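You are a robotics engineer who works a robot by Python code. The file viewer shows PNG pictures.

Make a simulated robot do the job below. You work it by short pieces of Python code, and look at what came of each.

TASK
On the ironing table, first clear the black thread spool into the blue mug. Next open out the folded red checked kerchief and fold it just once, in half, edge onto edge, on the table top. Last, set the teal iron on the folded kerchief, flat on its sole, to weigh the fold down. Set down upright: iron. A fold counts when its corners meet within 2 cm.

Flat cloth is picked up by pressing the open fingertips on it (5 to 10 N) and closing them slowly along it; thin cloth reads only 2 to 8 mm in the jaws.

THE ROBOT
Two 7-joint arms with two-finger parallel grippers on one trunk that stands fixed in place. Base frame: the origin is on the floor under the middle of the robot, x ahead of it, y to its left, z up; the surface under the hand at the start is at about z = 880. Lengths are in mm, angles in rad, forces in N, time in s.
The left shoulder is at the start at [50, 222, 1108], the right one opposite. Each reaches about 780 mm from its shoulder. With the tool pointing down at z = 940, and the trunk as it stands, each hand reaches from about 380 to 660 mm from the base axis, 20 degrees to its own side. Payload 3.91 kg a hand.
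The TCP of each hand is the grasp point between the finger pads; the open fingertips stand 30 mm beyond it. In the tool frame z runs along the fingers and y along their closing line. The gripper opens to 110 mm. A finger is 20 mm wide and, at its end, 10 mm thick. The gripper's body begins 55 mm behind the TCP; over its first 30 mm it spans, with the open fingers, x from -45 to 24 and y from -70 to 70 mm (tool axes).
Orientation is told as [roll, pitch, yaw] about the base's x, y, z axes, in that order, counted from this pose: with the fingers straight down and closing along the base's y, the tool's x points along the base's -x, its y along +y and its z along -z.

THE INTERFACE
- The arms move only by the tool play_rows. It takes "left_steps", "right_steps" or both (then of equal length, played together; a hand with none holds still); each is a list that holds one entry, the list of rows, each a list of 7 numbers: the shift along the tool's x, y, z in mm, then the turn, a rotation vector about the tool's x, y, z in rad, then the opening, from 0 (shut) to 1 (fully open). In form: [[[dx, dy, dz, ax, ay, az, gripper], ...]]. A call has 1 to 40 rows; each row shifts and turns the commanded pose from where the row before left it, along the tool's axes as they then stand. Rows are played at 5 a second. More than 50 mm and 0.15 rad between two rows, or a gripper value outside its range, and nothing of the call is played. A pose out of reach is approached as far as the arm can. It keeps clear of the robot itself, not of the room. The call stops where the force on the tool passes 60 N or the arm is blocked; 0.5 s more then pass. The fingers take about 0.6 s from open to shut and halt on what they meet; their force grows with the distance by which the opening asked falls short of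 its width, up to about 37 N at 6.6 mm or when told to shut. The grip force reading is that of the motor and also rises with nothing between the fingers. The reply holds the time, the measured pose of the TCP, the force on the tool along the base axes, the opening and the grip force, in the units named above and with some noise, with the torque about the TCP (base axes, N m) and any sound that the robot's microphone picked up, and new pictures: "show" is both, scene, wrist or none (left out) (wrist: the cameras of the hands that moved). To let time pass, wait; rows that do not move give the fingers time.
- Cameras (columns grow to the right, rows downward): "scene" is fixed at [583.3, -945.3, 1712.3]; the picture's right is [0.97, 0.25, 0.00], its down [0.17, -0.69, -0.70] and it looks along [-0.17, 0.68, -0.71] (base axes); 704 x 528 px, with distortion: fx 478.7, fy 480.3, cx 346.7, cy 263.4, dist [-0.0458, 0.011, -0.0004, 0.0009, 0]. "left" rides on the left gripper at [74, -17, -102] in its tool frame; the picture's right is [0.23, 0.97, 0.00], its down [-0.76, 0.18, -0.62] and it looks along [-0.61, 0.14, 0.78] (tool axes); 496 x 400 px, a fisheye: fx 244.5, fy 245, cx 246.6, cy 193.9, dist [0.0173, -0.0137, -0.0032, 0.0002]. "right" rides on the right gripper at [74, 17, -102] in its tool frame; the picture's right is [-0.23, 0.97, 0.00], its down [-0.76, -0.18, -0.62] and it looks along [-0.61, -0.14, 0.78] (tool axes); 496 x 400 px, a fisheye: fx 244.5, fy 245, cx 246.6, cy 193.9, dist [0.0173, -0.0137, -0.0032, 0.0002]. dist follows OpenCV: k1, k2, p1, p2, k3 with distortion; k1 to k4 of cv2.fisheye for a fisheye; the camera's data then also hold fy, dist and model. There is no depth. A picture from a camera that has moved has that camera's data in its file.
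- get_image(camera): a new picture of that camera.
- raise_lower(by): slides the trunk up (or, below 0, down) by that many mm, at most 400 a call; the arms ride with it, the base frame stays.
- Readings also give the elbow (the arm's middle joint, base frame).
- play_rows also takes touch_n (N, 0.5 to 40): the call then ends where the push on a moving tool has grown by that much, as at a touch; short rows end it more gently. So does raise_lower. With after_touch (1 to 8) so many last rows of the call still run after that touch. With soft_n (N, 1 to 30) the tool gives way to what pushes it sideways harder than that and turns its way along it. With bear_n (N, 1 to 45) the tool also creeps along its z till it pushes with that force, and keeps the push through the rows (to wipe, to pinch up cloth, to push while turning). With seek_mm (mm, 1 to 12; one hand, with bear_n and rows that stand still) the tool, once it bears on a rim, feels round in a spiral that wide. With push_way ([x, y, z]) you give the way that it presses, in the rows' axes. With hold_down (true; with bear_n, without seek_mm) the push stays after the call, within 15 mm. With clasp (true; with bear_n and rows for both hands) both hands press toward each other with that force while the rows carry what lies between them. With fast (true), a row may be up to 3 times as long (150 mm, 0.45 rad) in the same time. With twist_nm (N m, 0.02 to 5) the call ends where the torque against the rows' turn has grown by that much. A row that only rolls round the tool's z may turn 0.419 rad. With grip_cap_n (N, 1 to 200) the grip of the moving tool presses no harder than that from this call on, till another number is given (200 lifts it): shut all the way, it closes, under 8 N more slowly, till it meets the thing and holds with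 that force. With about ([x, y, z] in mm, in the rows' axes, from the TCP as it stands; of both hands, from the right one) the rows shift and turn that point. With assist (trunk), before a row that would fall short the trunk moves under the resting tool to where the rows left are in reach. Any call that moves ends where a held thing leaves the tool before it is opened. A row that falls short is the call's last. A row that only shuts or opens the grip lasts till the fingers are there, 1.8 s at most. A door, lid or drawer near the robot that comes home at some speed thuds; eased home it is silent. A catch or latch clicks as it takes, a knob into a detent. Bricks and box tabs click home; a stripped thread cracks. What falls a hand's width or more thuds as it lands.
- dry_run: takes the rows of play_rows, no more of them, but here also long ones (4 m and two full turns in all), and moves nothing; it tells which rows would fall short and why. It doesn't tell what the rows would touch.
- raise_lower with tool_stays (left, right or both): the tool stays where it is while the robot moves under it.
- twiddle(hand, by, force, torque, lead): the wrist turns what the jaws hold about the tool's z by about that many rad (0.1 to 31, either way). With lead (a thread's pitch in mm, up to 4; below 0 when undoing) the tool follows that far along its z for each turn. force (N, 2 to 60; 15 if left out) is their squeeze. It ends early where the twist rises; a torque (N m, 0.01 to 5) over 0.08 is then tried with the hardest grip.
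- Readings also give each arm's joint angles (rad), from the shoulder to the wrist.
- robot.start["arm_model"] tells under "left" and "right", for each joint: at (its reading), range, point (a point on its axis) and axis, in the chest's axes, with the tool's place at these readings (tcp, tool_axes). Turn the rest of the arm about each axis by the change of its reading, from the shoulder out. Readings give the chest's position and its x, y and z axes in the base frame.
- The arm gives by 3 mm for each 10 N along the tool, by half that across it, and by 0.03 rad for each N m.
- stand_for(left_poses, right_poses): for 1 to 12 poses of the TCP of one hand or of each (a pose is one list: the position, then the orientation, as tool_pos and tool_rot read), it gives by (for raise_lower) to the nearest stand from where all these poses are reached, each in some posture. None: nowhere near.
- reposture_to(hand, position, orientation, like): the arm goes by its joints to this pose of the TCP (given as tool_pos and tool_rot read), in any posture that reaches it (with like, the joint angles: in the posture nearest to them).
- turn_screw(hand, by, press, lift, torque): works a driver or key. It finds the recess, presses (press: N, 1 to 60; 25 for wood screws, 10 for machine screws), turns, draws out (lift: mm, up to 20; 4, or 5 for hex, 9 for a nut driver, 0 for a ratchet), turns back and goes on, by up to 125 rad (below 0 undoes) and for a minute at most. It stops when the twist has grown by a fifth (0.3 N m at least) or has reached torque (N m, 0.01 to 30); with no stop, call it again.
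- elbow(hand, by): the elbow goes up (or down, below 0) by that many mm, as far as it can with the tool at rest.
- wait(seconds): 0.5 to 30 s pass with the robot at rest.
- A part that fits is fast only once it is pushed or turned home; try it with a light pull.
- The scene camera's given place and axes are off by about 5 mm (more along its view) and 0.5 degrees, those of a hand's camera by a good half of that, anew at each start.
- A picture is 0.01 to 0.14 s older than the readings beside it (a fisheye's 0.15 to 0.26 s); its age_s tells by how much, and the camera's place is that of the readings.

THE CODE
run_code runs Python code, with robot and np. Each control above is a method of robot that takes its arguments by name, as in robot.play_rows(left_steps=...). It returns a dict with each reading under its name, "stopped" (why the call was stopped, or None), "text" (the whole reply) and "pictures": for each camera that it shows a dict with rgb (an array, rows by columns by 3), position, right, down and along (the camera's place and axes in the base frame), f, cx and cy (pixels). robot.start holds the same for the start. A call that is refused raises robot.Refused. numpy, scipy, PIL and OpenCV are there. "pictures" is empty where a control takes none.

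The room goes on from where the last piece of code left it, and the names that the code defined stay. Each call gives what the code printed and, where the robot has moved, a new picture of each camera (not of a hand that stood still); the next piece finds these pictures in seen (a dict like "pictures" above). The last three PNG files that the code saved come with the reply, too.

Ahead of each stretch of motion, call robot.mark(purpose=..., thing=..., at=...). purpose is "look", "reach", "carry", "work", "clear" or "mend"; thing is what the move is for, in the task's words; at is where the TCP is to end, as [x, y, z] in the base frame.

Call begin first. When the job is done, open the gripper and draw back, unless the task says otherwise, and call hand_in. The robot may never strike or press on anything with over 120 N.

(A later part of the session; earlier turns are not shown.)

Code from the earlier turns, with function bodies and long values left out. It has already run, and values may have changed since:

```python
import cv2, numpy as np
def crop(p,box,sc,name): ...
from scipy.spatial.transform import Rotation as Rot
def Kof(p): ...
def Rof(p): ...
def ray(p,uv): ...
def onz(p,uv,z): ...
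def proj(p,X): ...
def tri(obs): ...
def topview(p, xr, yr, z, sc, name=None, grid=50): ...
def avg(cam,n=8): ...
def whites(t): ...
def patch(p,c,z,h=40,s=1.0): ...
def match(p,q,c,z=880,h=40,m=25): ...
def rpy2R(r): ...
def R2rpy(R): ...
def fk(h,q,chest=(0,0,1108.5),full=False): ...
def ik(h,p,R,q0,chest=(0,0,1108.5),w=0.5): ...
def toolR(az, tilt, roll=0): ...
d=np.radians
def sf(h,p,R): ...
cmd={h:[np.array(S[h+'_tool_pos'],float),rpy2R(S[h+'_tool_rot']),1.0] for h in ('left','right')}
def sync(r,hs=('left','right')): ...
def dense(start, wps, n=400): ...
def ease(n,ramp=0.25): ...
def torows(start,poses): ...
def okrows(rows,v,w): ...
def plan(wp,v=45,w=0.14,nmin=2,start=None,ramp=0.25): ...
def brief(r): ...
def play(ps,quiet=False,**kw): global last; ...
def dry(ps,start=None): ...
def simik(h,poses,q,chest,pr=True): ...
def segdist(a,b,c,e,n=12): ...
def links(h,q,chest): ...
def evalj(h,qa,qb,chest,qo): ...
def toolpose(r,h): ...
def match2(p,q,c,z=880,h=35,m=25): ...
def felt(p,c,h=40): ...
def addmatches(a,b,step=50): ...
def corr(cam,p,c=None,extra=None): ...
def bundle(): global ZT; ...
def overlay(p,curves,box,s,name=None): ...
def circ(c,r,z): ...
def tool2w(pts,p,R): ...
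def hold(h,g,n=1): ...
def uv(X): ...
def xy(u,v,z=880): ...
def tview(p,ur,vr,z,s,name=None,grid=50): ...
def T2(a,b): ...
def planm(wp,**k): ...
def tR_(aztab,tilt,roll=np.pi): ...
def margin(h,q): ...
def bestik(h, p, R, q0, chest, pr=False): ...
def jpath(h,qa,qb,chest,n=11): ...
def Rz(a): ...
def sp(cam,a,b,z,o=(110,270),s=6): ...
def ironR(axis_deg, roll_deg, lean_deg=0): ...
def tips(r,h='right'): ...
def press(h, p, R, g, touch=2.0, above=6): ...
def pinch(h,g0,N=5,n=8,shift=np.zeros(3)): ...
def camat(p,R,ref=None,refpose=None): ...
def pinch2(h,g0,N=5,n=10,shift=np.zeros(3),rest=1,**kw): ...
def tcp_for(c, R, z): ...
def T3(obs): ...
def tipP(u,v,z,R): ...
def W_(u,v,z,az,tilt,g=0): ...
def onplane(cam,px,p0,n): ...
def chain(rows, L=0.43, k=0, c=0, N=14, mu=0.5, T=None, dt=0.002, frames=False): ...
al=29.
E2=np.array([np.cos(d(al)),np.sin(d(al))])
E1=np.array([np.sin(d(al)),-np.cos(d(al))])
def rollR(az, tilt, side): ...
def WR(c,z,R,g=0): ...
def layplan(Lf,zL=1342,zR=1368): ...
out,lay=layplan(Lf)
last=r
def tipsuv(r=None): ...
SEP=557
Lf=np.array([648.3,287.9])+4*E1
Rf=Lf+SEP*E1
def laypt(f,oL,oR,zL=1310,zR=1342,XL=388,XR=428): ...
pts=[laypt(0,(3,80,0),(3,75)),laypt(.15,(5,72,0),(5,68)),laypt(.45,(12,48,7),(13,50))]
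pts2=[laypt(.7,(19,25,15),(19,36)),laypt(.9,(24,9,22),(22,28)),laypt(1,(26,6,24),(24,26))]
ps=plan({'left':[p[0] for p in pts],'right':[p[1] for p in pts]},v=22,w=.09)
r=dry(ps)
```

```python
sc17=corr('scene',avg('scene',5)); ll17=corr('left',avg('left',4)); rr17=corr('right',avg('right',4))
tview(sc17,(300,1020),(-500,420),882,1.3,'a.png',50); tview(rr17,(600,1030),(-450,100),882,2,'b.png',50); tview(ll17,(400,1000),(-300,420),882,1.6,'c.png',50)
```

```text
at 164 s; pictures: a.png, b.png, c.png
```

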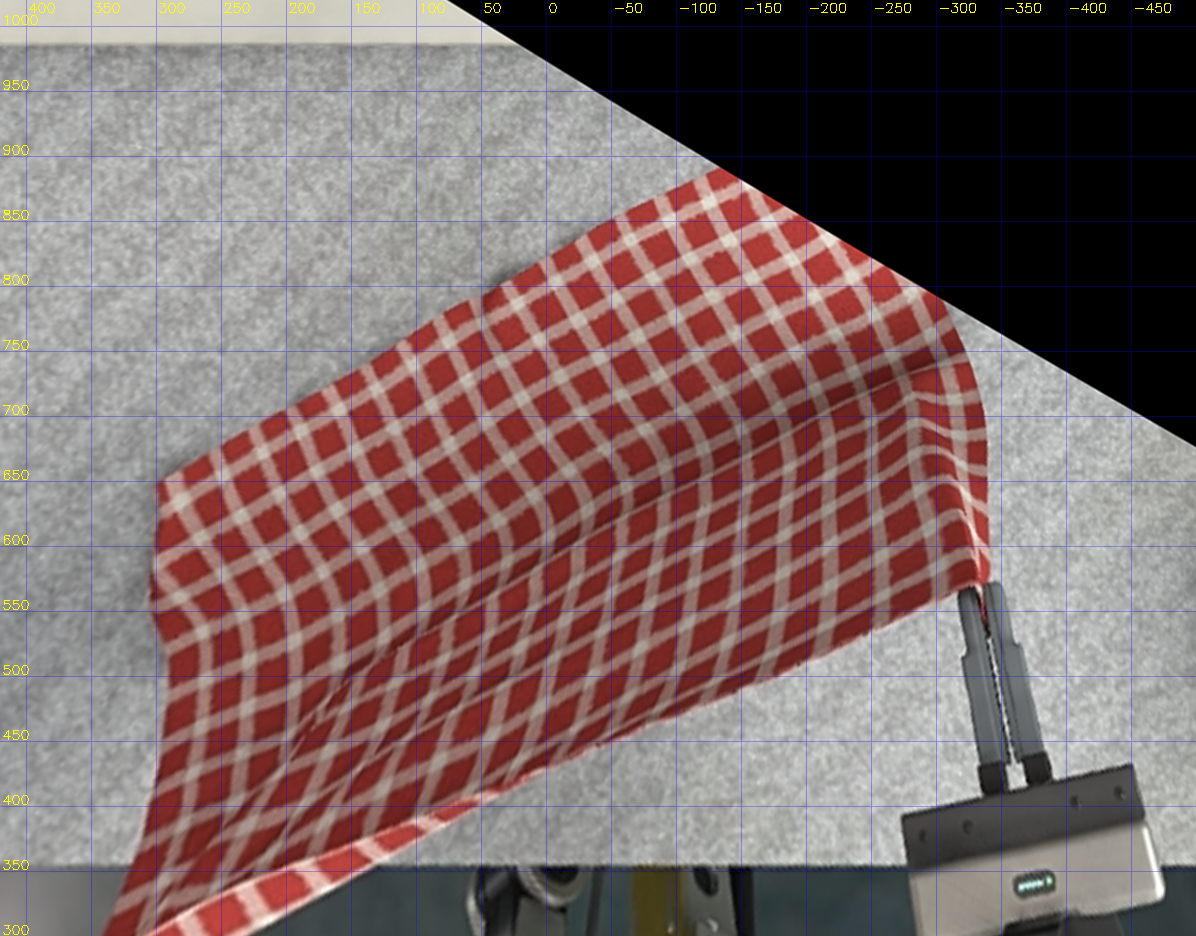

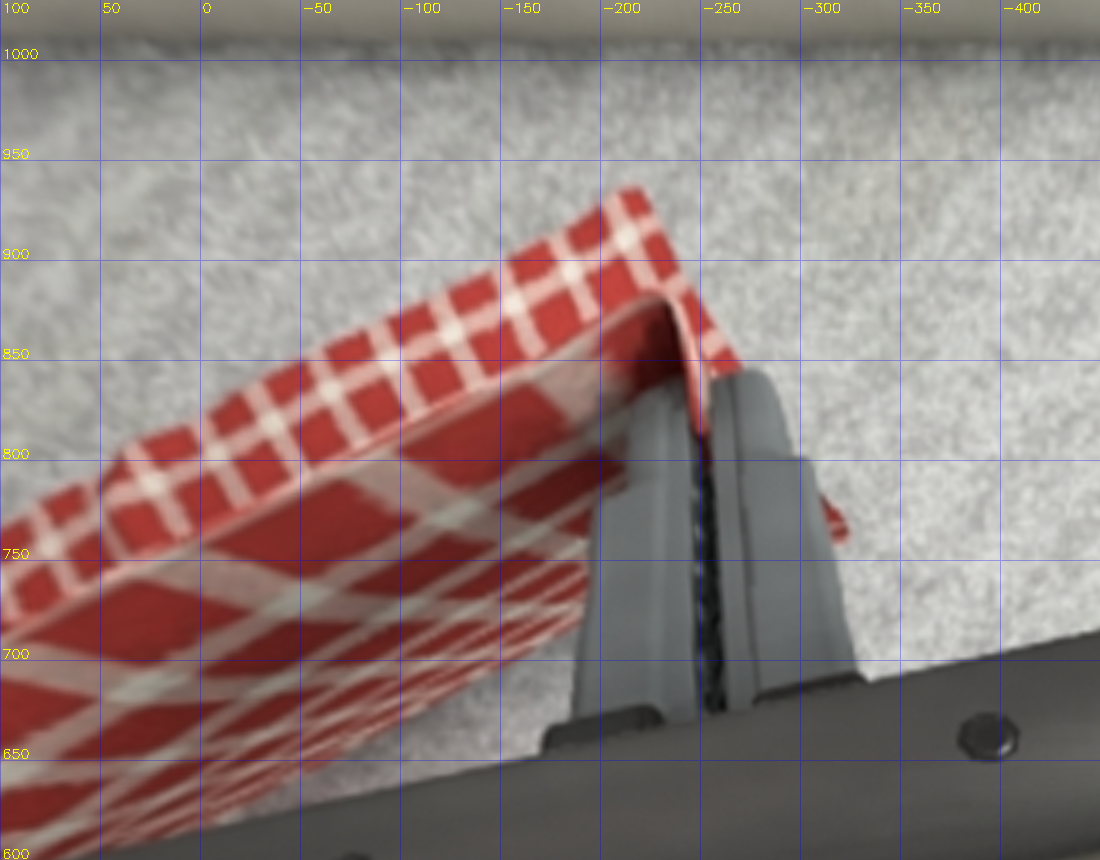

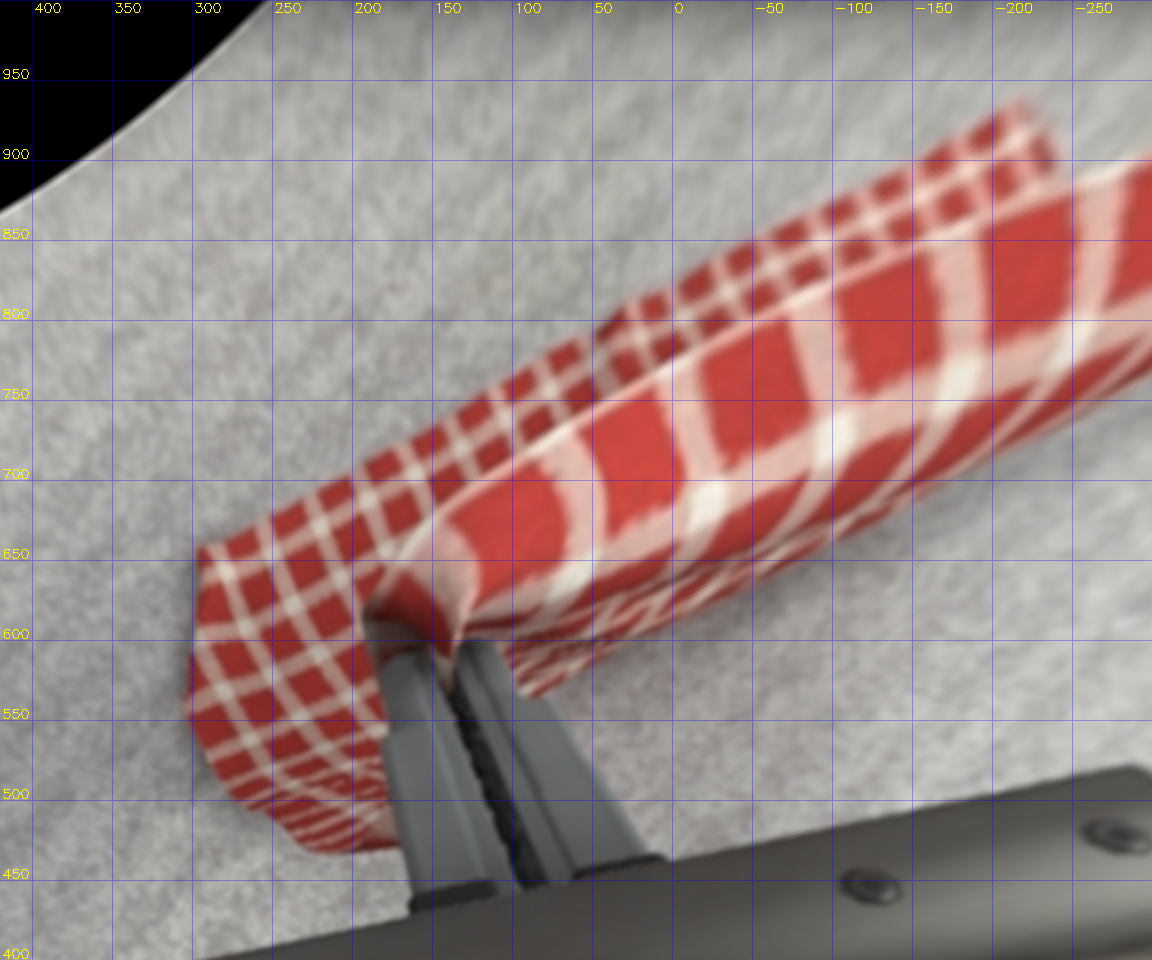

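```python
s17=avg('scene',10); l17=avg('left',10)
crop(s17,(385,245,475,345),11,'a.png'); crop(l17,(145,70,265,210),8,'b.png'); tview(corr('scene',s17),(480,800),(50,370),883,3.5,'c.png',0)
```

```text
at 164 s; pictures: a.png, b.png, c.png
```

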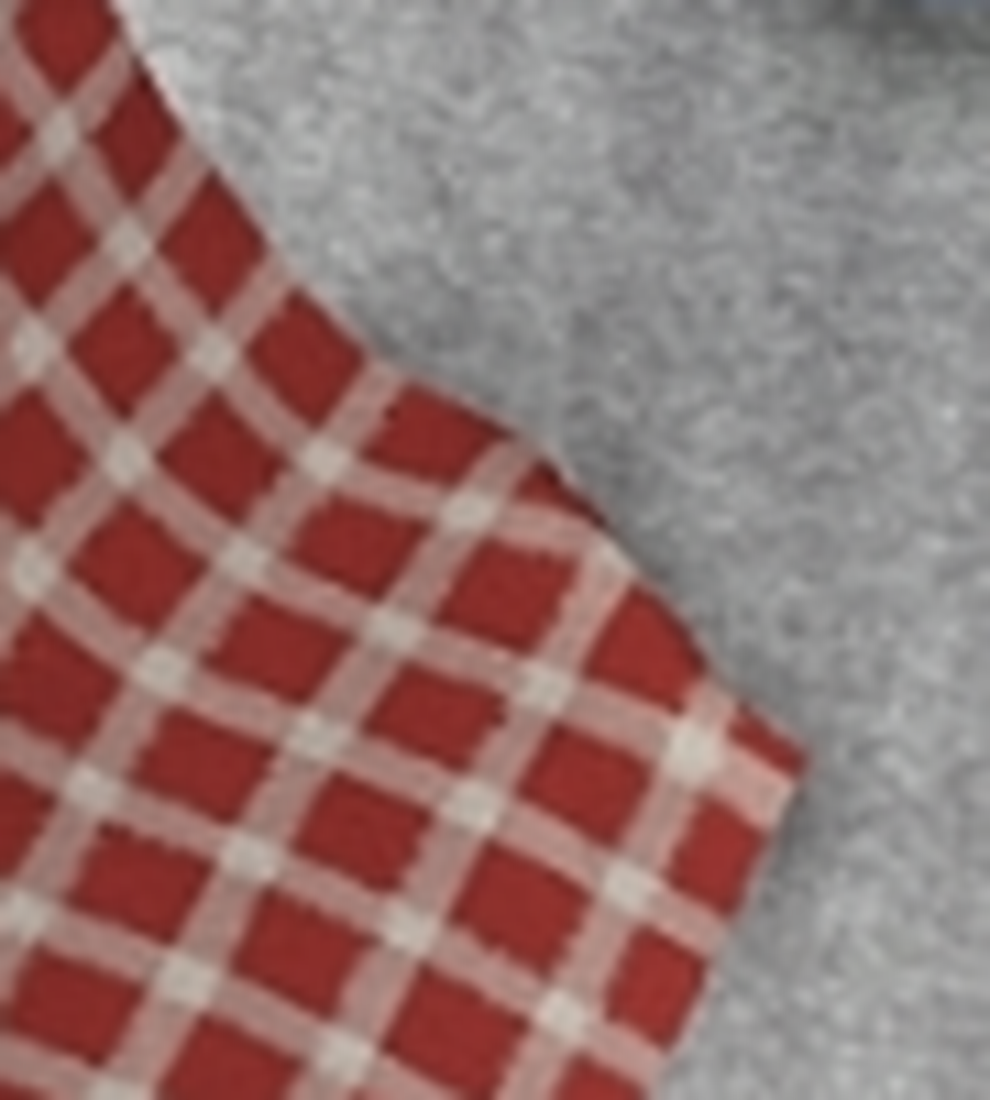

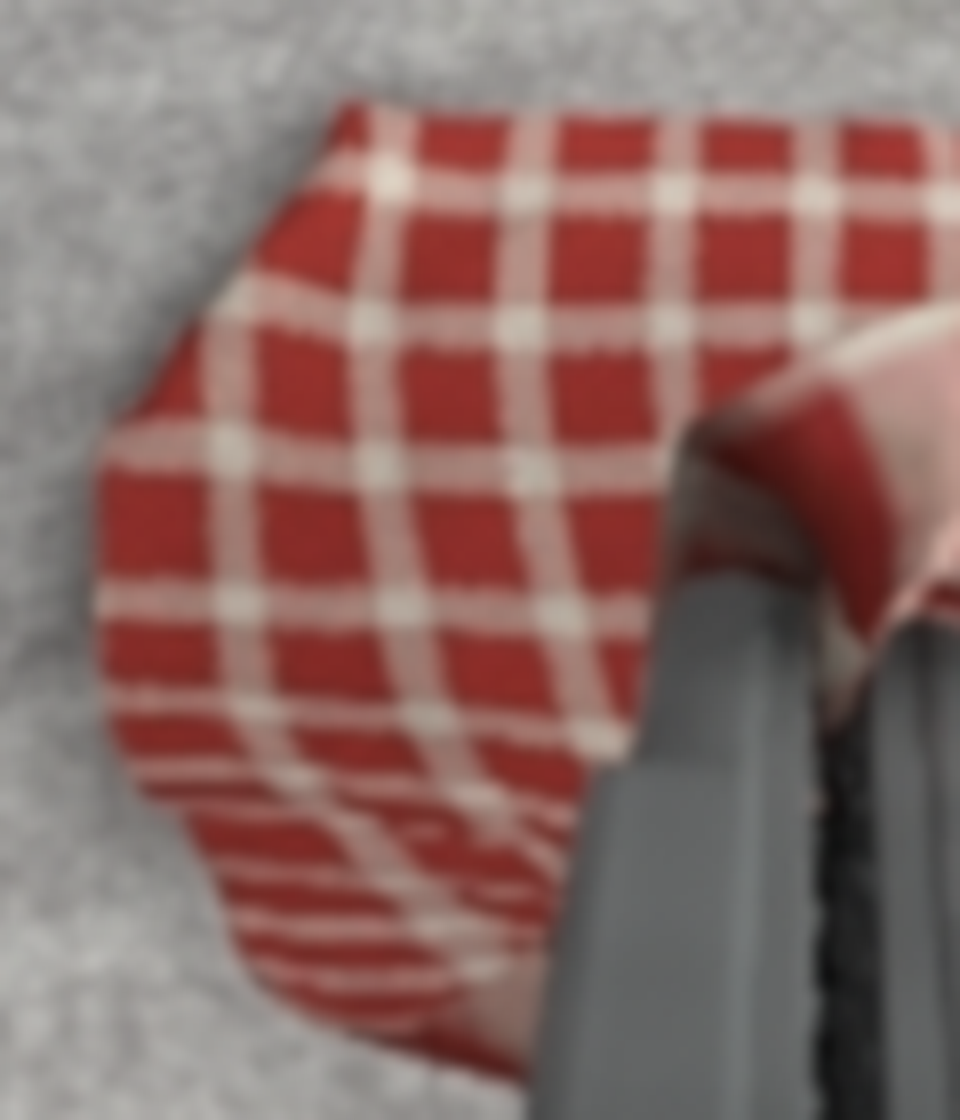

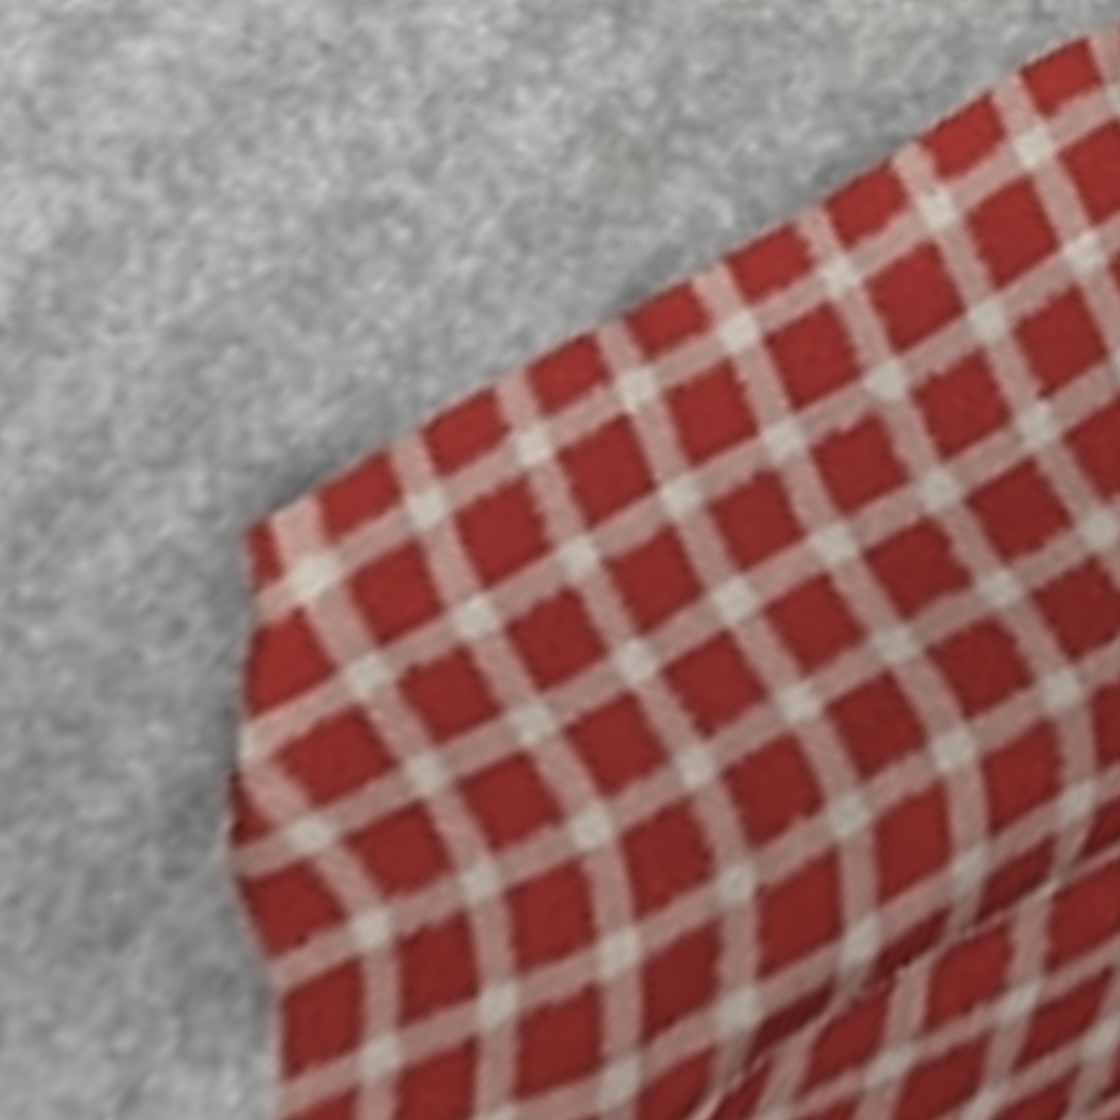

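```python
sync(last); k_=dict(XL=400,XR=436)
pts2=[laypt(.7,(19,25,15),(19,36),**k_),laypt(.9,(24,9,22),(22,28),**k_),laypt(1,(26,6,24),(24,26),**k_)]
ps=plan({'left':[p[0] for p in pts2],'right':[p[1] for p in pts2]},v=22,w=.09)
r=dry(ps)
if 'every row' in r['text']:
    play(ps); r=robot.wait(seconds=1.0); last=r; print(r.get('left_mean force'),r.get('right_mean force')); tipsuv()
    sc18=corr('scene',avg('scene',5)); tview(sc18,(200,1020),(-600,420),882,1.2,'a.png',50)
```

```text
19 rows: every row is in reach
t=168.2 stopped=None
 left pos [275.4, -136.0, 924.8] rot [0.424, 0.096, 2.855] F [-0.5, 0.7, 0.7] w 2.6 gf 36.8 elbow [345.3, 193.3, 1219.8] q [ 1.65 -0.03 -2.01  1.87 -1.79  0.71  1.69]
 right pos [73.5, -668.6, 924.5] rot [0.0, 0.452, 2.776] F [0.9, -0.3, 0.6] w 1.8 gf 37.1 elbow [-160.8, -433.1, 1221.0] q [ 1.48  2.42 -1.96  1.61 -1.21  0.74 -0.66] chest [0.1, 0.6, 1208.2]
[-0.15, -0.42, 0.1] [0.52, 0.36, 0.27]
tips [(array([299.1,  89.2]), np.float64(897.8)), (array([ 537.3, -414.9]), np.float64(897.7))] sep 557.5
at 169 s; pictures: scene, right, left, a.png
```

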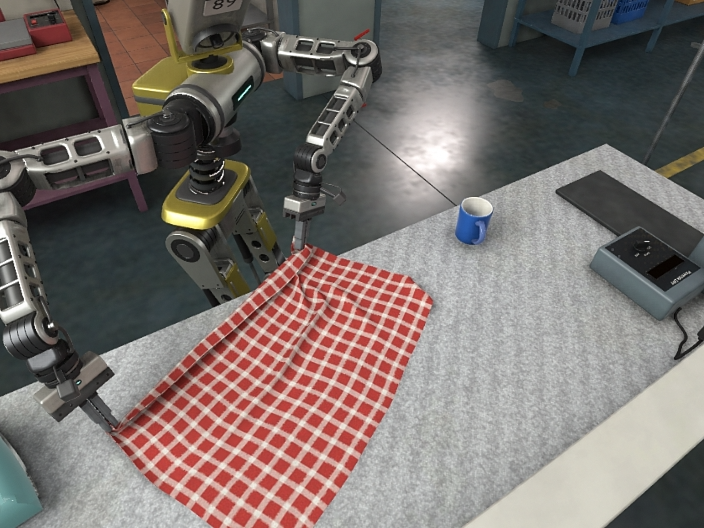

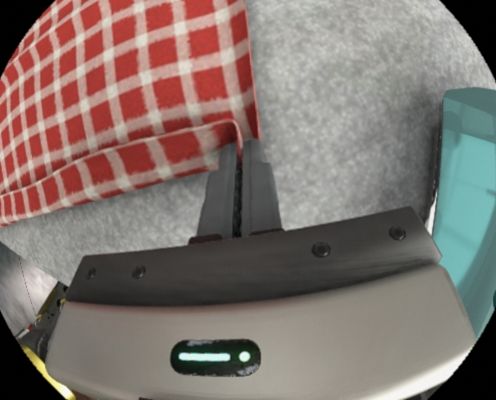

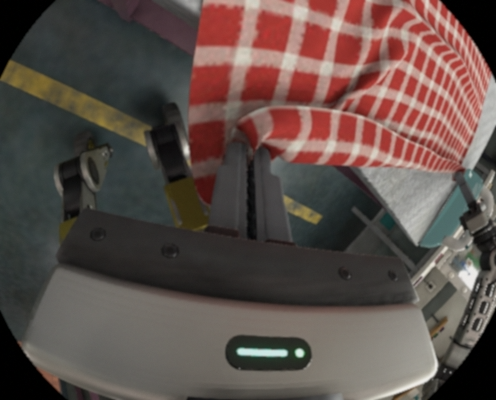

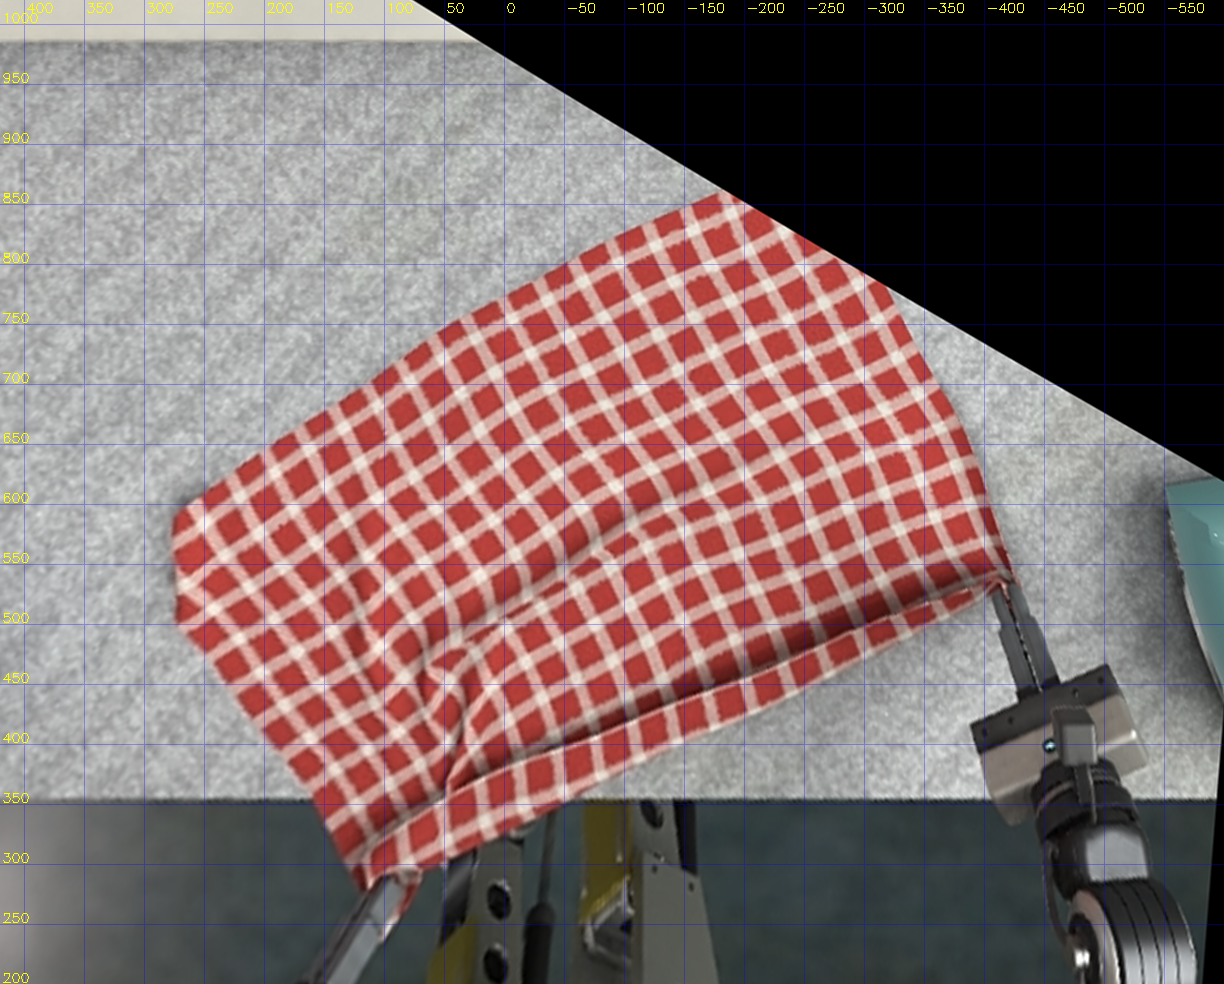

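```python
def Rzx(zaz,tilt,xaz):
    z=xy(np.sin(d(tilt))*np.cos(d(zaz)),np.sin(d(tilt))*np.sin(d(zaz)),-np.cos(d(tilt)))
    x=xy(np.cos(d(xaz)),np.sin(d(xaz)),0); x=x-z*(x@z); x/=np.linalg.norm(x); return np.c_[x,np.cross(z,x),z]
sync(last)
Lf=np.array([648.,290.]); 
def LP(f,oL,oR,sep=557,zL=1310,zR=1342,XL=400,XR=437,b=.04,ze=895,dz=0):
    k=f+b*np.sin(np.pi*f); L_=Lf+(562-sep)/2*E1; R_=L_+sep*E1
    return WR(L_-XL*k*E2,zL+(ze-zL)*f+dz,Rzx(*oL)),WR(R_-XR*k*E2,zR+(ze-zR)*f+dz,Rzx(*oR))
up=[LP(.8,(-45,24,-15),(24,28,60),548,b=-.02),LP(.5,(-12,42,-65),(20,45,100),545,b=-.02),LP(.15,(0,72,-88),(8,68,98),548,b=0,dz=10),LP(0,(2,82,-88),(4,76,94),552,dz=40)]
dn=[LP(0,(2,81,-88),(4,75,94)),LP(.2,(0,68,-90),(10,66,100)),LP(.5,(-10,46,-92),(22,46,116)),LP(.8,(-38,28,-96),(34,26,128)),LP(1,(-55,24,-100),(40,14,135))]
def two(pts): return {'left':[p[0] for p in pts],'right':[p[1] for p in pts]}
psu=plan(two(up),v=32,w=.12); psd=plan(two(dn),v=32,w=.12,start={h:psu[h][-1] for h in psu})
print(len(psu['left']),len(psd['left'])); dry(psu); dry({h:psu[h]+psd[h] for h in psu})
print([round(float(np.linalg.norm(a[0]+30*a[1][:,2]-b[0]-30*b[1][:,2]))) for a,b in zip(psu['left'],psu['right'])])
```

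```text
37 30
37 rows: left hand would fall short: row 36 (row 36: joint 2 at its end (1 is at the shoulder); short by 7.0 mm and 0.017 rad; no clear posture reaches the last pose from here; with assist the robot looks for a place from which the rows are in reach)
34 rows: left hand would fall short: row 19, 20 (row 19: joint 2 at its end (1 is at the shoulder); short by 12.0 mm and 0.017 rad; another posture of the arm reaches the last pose; with assist the robot looks for a place from which the rows are in reach)
[557, 557, 557, 556, 556, 555, 554, 553, 552, 551, 550, 550, 549, 549, 549, 549, 549, 549, 549, 548, 548, 549, 549, 550, 550, 550, 550, 550, 550, 550, 551, 551, 552, 552, 553, 553, 553]
at 169 s; pictures: scene
```

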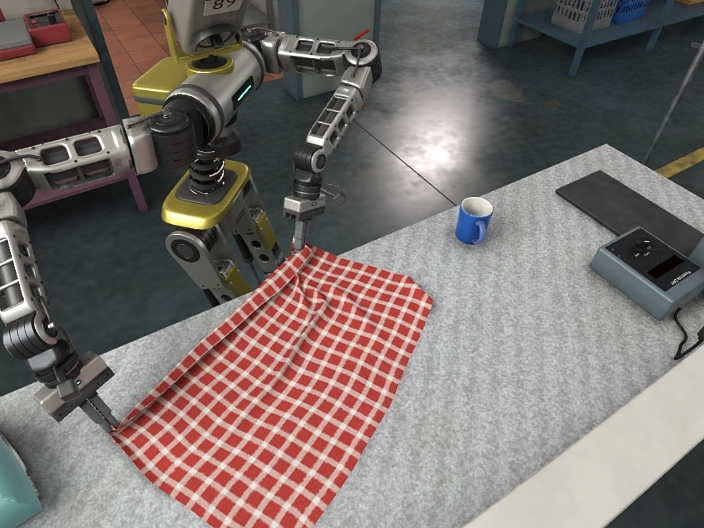

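```python
Lf=np.array([638.,305.])
up=[LP(.8,(-45,24,-15),(24,28,60),548,b=-.04),LP(.5,(-12,42,-65),(20,45,100),545,b=-.06),LP(.15,(0,74,-88),(8,68,98),548,b=.08,dz=20),LP(0,(3,84,-87),(6,76,96),554,dz=42)]
dn=[LP(0,(3,83,-87),(6,75,96)),LP(.2,(0,68,-90),(10,66,100)),LP(.5,(-10,46,-92),(22,46,116)),LP(.8,(-38,28,-96),(34,26,128)),LP(1,(-55,24,-100),(40,14,135))]
psu=plan(two(up),v=32,w=.13); psd=plan(two(dn),v=32,w=.12,start={h:psu[h][-1] for h in psu})
r=dry(psu); r2_=dry({h:psu[h]+psd[h] for h in psu})
if 'every row' in r['text']:
    robot.mark(purpose='mend',thing='red checked kerchief',at=list(map(float,up[-1][1][0])))
    play(psu); r=robot.wait(seconds=1.0); last=r; print(r.get('left_mean force'),r.get('right_mean force')); tipsuv()
```

```text
34 rows: every row is in reach
32 rows: every row is in reach
t=176.6 stopped=None
 left pos [646.5, -219.9, 1353.6] rot [-1.465, 0.0, 0.84] F [1.0, 0.2, -0.3] w 2.9 gf 37.4 elbow [309.5, 105.9, 1302.4] q [ 1.92 -0.34 -1.59  0.48 -1.64  0.35 -1.23]
 right pos [491.2, -754.7, 1391.5] rot [1.321, -0.004, -2.254] F [-0.6, -0.4, -0.6] w 1.8 gf 37.4 elbow [184.2, -483.8, 1257.5] q [ 1.81  1.12 -0.7   0.73 -2.45  0.98 -1.59] chest [0.2, 0.5, 1208.7]
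[-0.34, -0.55, -0.04] [-0.33, 0.08, -0.31]
tips [(array([642. , 303.5]), np.float64(1350.4)), (array([ 910.1, -182.9]), np.float64(1384.0))] sep 556.4
at 178 s; pictures: scene, right, left
```

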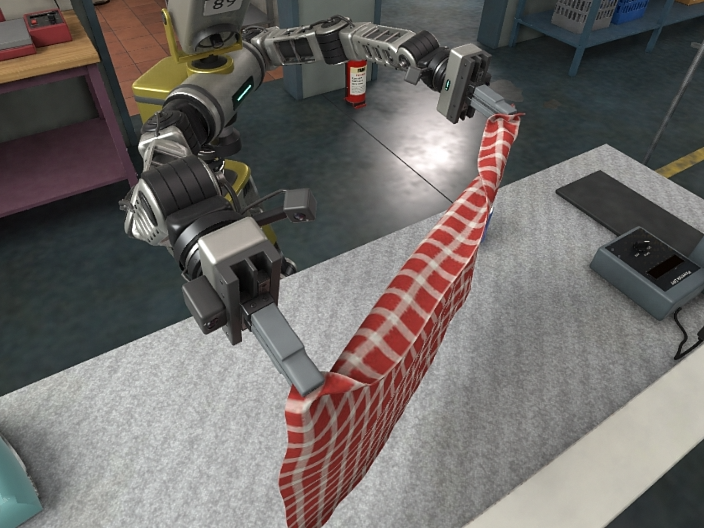

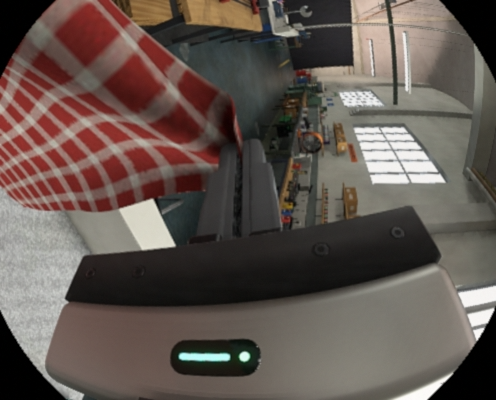

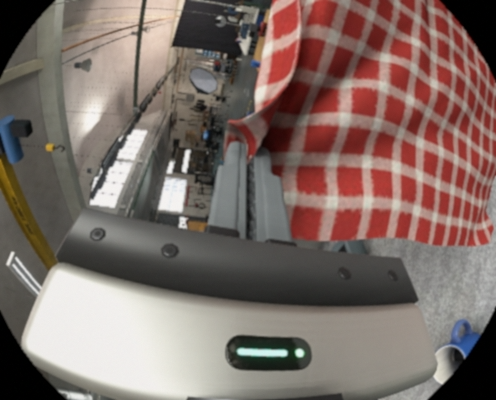

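```python
sync(last); p0,R_,_=cmd['right']; p0=p0.copy(); pl,Rl,_=cmd['left']; pl=pl.copy()
r=play({'right':[(p0+xy(*(k*E1),0)*.5,R_,0) for k in range(4,57,4)],'left':[(pl-xy(*(k*E1),0)*.5,Rl,0) for k in range(4,57,4)]},touch_n=2.0)
r=robot.wait(seconds=.8); last=r; print(r.get('left_mean force'),r.get('right_mean force')); tipsuv()
```

```text
t=180.2 stopped=stopped in row 8 (left hand): the force on the tool changed by as much as was asked; the commanded pose now lies on the row's line, as far along as the tool got
 left pos [646.9, -210.7, 1354.3] rot [-1.465, -0.001, 0.833] F [-0.3, -1.9, -0.5] w 2.9 gf 37.1 elbow [311.3, 117.6, 1306.2] q [ 1.93 -0.29 -1.61  0.55 -1.66  0.35 -1.18]
 right pos [487.8, -764.9, 1390.7] rot [1.321, -0.003, -2.253] F [1.2, 1.6, -0.9] w 1.8 gf 36.9 elbow [184.2, -481.3, 1264.4] q [ 1.85  1.1  -0.7   0.67 -2.44  0.96 -1.65] chest [0.2, 0.6, 1208.7]
[-0.63, -1.73, -0.23] [0.96, 1.84, -0.17]
tips [(array([636.2, 310.3]), np.float64(1350.7)), (array([ 914.8, -192.3]), np.float64(1383.4))] sep 575.5
at 181 s; pictures: scene, right, left
```

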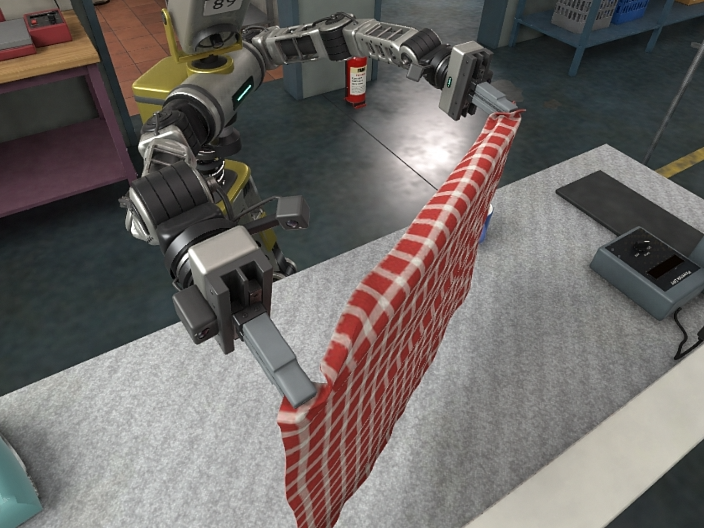

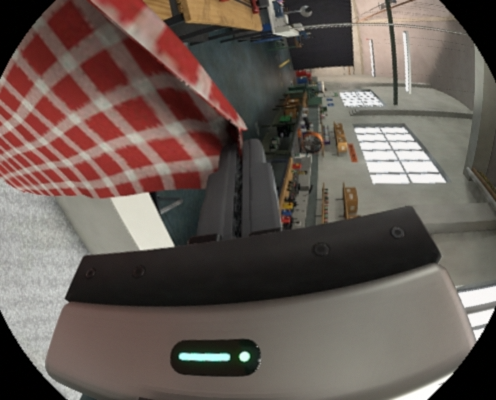

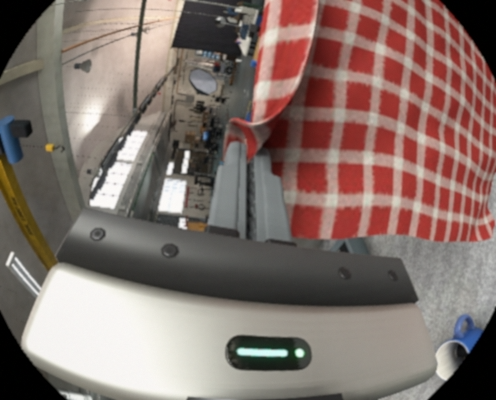

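```python
s19=avg('scene',6); l19=avg('left',6); sc19=corr('scene',s19); ll19=corr('left',l19)
crop(l19,(380,130,496,290),7,'a.png'); crop(s19,(420,90,540,340),4,'b.png')
tL,tRr=tipsuv()
for px in ((491,241),(496,205),(488,150),(460,241),(420,238)):
    print(px,[(z,np.round([(uv(X)-uv(tL))@E1,(uv(X)-uv(tL))@E2])) for z in (900,920,940,1040,1140) for X in [onz(ll19,px,z)]])
for z in (900,920,940): X=onz(ll19,(491,241),z); print(z,np.round(uv(X)),np.round(proj(sc19,X)))
```

```text
tips [(array([636.2, 310.3]), np.float64(1350.7)), (array([ 914.8, -192.3]), np.float64(1383.4))] sep 575.5
(491, 241) [(900, array([-57.,   2.])), (920, array([-54.,  -4.])), (940, array([-51., -10.])), (1040, array([-38., -42.])), (1140, array([-24., -74.]))]
(496, 205) [(900, array([ 5., 14.])), (920, array([5., 7.])), (940, array([6., 0.])), (1040, array([  7., -34.])), (1140, array([  7., -68.]))]
(488, 150) [(900, array([98., 55.])), (920, array([94., 47.])), (940, array([91., 38.])), (1040, array([72., -4.])), (1140, array([ 54., -47.]))]
(460, 241) [(900, array([-82.,  71.])), (920, array([-79.,  62.])), (940, array([-75.,  53.])), (1040, array([-56.,   7.])), (1140, array([-37., -39.]))]
(420, 238) [(900, array([-116.,  174.])), (920, array([-110.,  161.])), (940, array([-105.,  148.])), (1040, array([-79.,  80.])), (1140, array([-53.,  13.]))]
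900 [611. 361.] [469. 286.]
920 [606. 356.] [468. 280.]
940 [602. 350.] [466. 274.]
at 181 s; pictures: a.png, b.png
```

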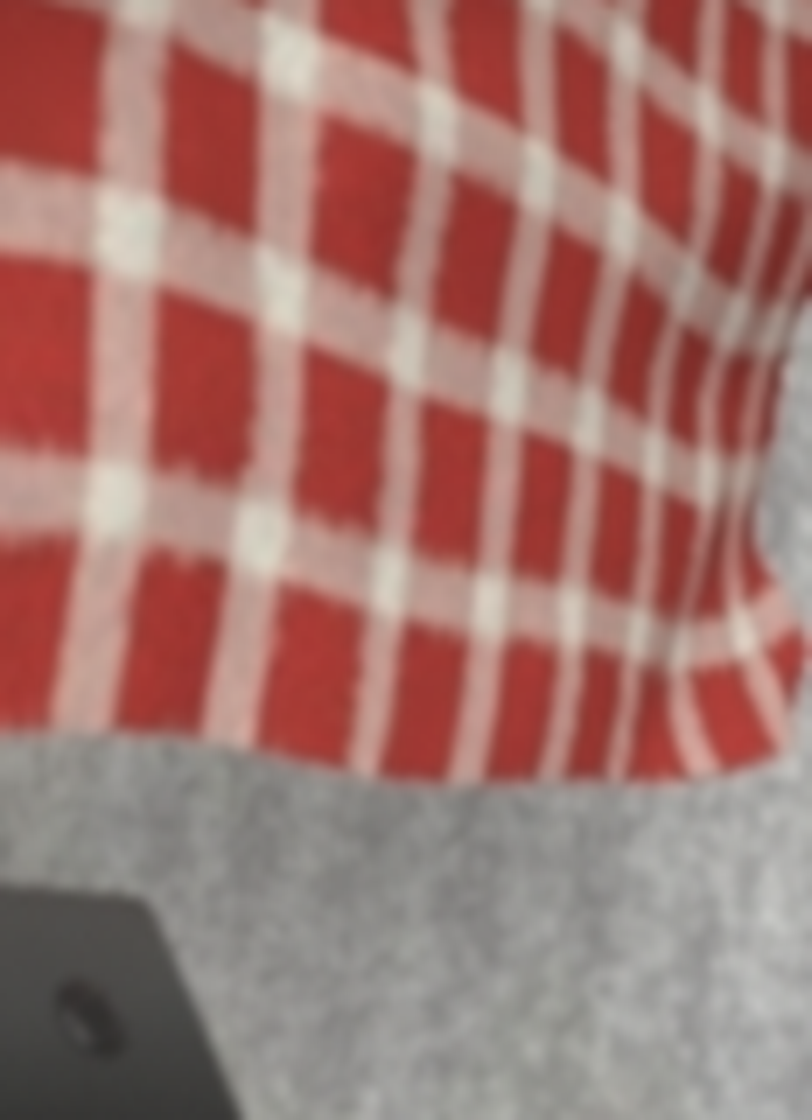

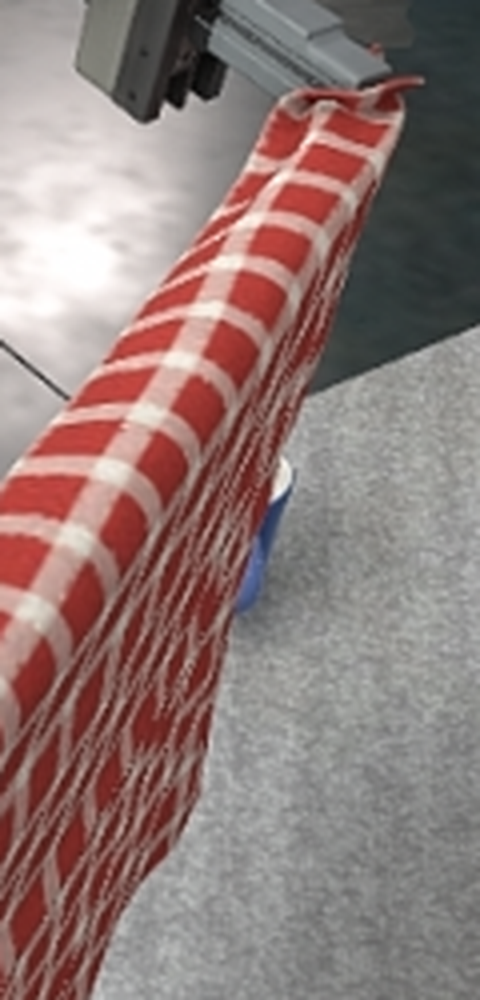

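```python
sync(last); L0=uv(tL); 
def QP(xL,zL,xR,zR,oL,oR,sep=573,dl=0):
    L_=L0-xL*E2+dl*E1; h=np.sqrt(sep**2-(zR-zL)**2-(xR-xL)**2); R_=L0+(dl+h)*E1-xR*E2
    return WR(L_,zL,Rzx(*oL)),WR(R_,zR,Rzx(*oR))
pts=[QP(3,1336,3,1332,(3,83,-87),(6,75,96)),QP(30,1314,42,1292,(2,79,-88),(7,72,97)),QP(76,1256,90,1246,(0,71,-89),(10,66,100)),QP(132,1184,146,1188,(-3,61,-90),(14,59,105))]
ps=plan(two(pts),v=20,w=.08); r=dry(ps)
if 'every row' in r['text']:
    robot.mark(purpose='work',thing='red checked kerchief',at=list(map(float,pts[-1][1][0])))
    play(ps); tipsuv()
    sc20=corr('scene',avg('scene',5)); tview(sc20,(400,1020),(-400,440),882,1.5,'a.png',50)
```

```text
18 rows: every row is in reach
t=185.3 stopped=None
 left pos [524.1, -173.6, 1197.8] rot [-1.073, 0.022, 0.744] F [-0.5, -0.7, -0.8] w 2.9 gf 37.3 elbow [323.8, 225.7, 1323.2] q [ 1.97  0.07 -1.8   1.47 -2.    0.58 -0.54]
 right pos [348.4, -727.8, 1203.0] rot [1.041, -0.006, -2.106] F [0.4, 1.2, 0.2] w 1.8 gf 36.7 elbow [-40.3, -502.8, 1251.0] q [ 1.22  1.97 -1.1   1.49 -1.57  0.68 -1.43] chest [0.1, -0.3, 1211.4]
tips [(array([519.5, 246.9]), np.float64(1183.5)), (array([ 786.3, -261.3]), np.float64(1187.8))] sep 574.0
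at 186 s; pictures: scene, right, left, a.png
```

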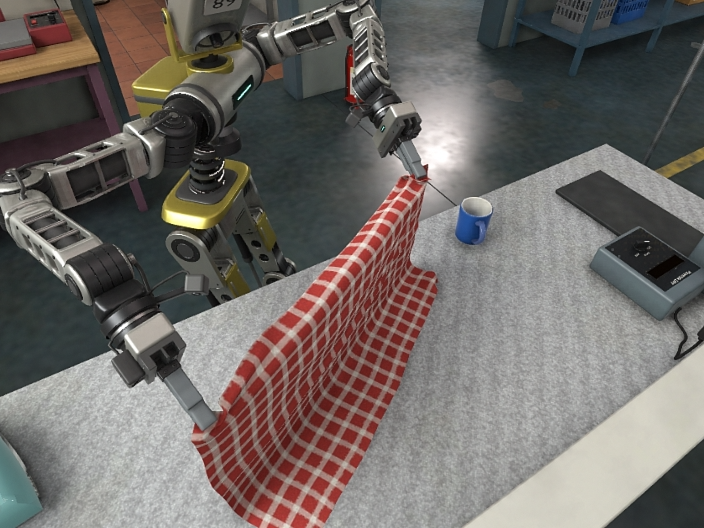

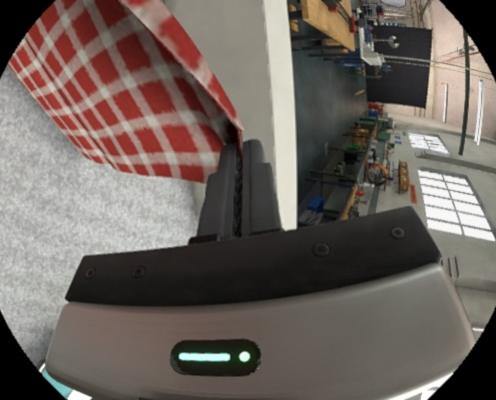

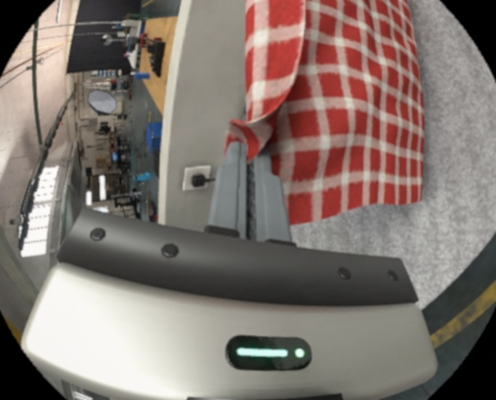

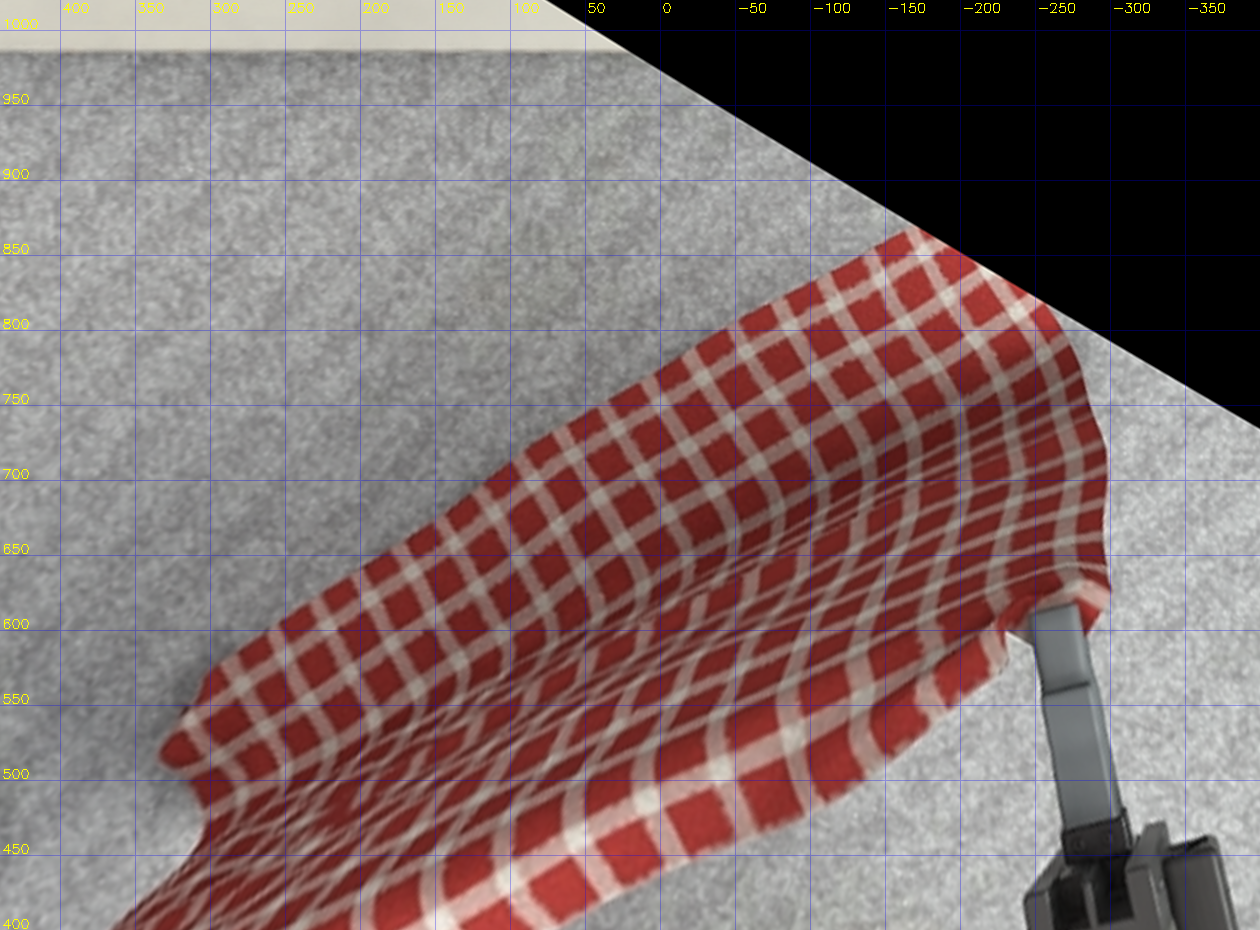

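```python
s20=avg('scene',10); l20=avg('left',6)
crop(s20,(395,245,455,325),14,'a.png'); crop(l20,(350,100,460,230),8,'b.png')
```

```text
at 186 s; pictures: a.png, b.png
```

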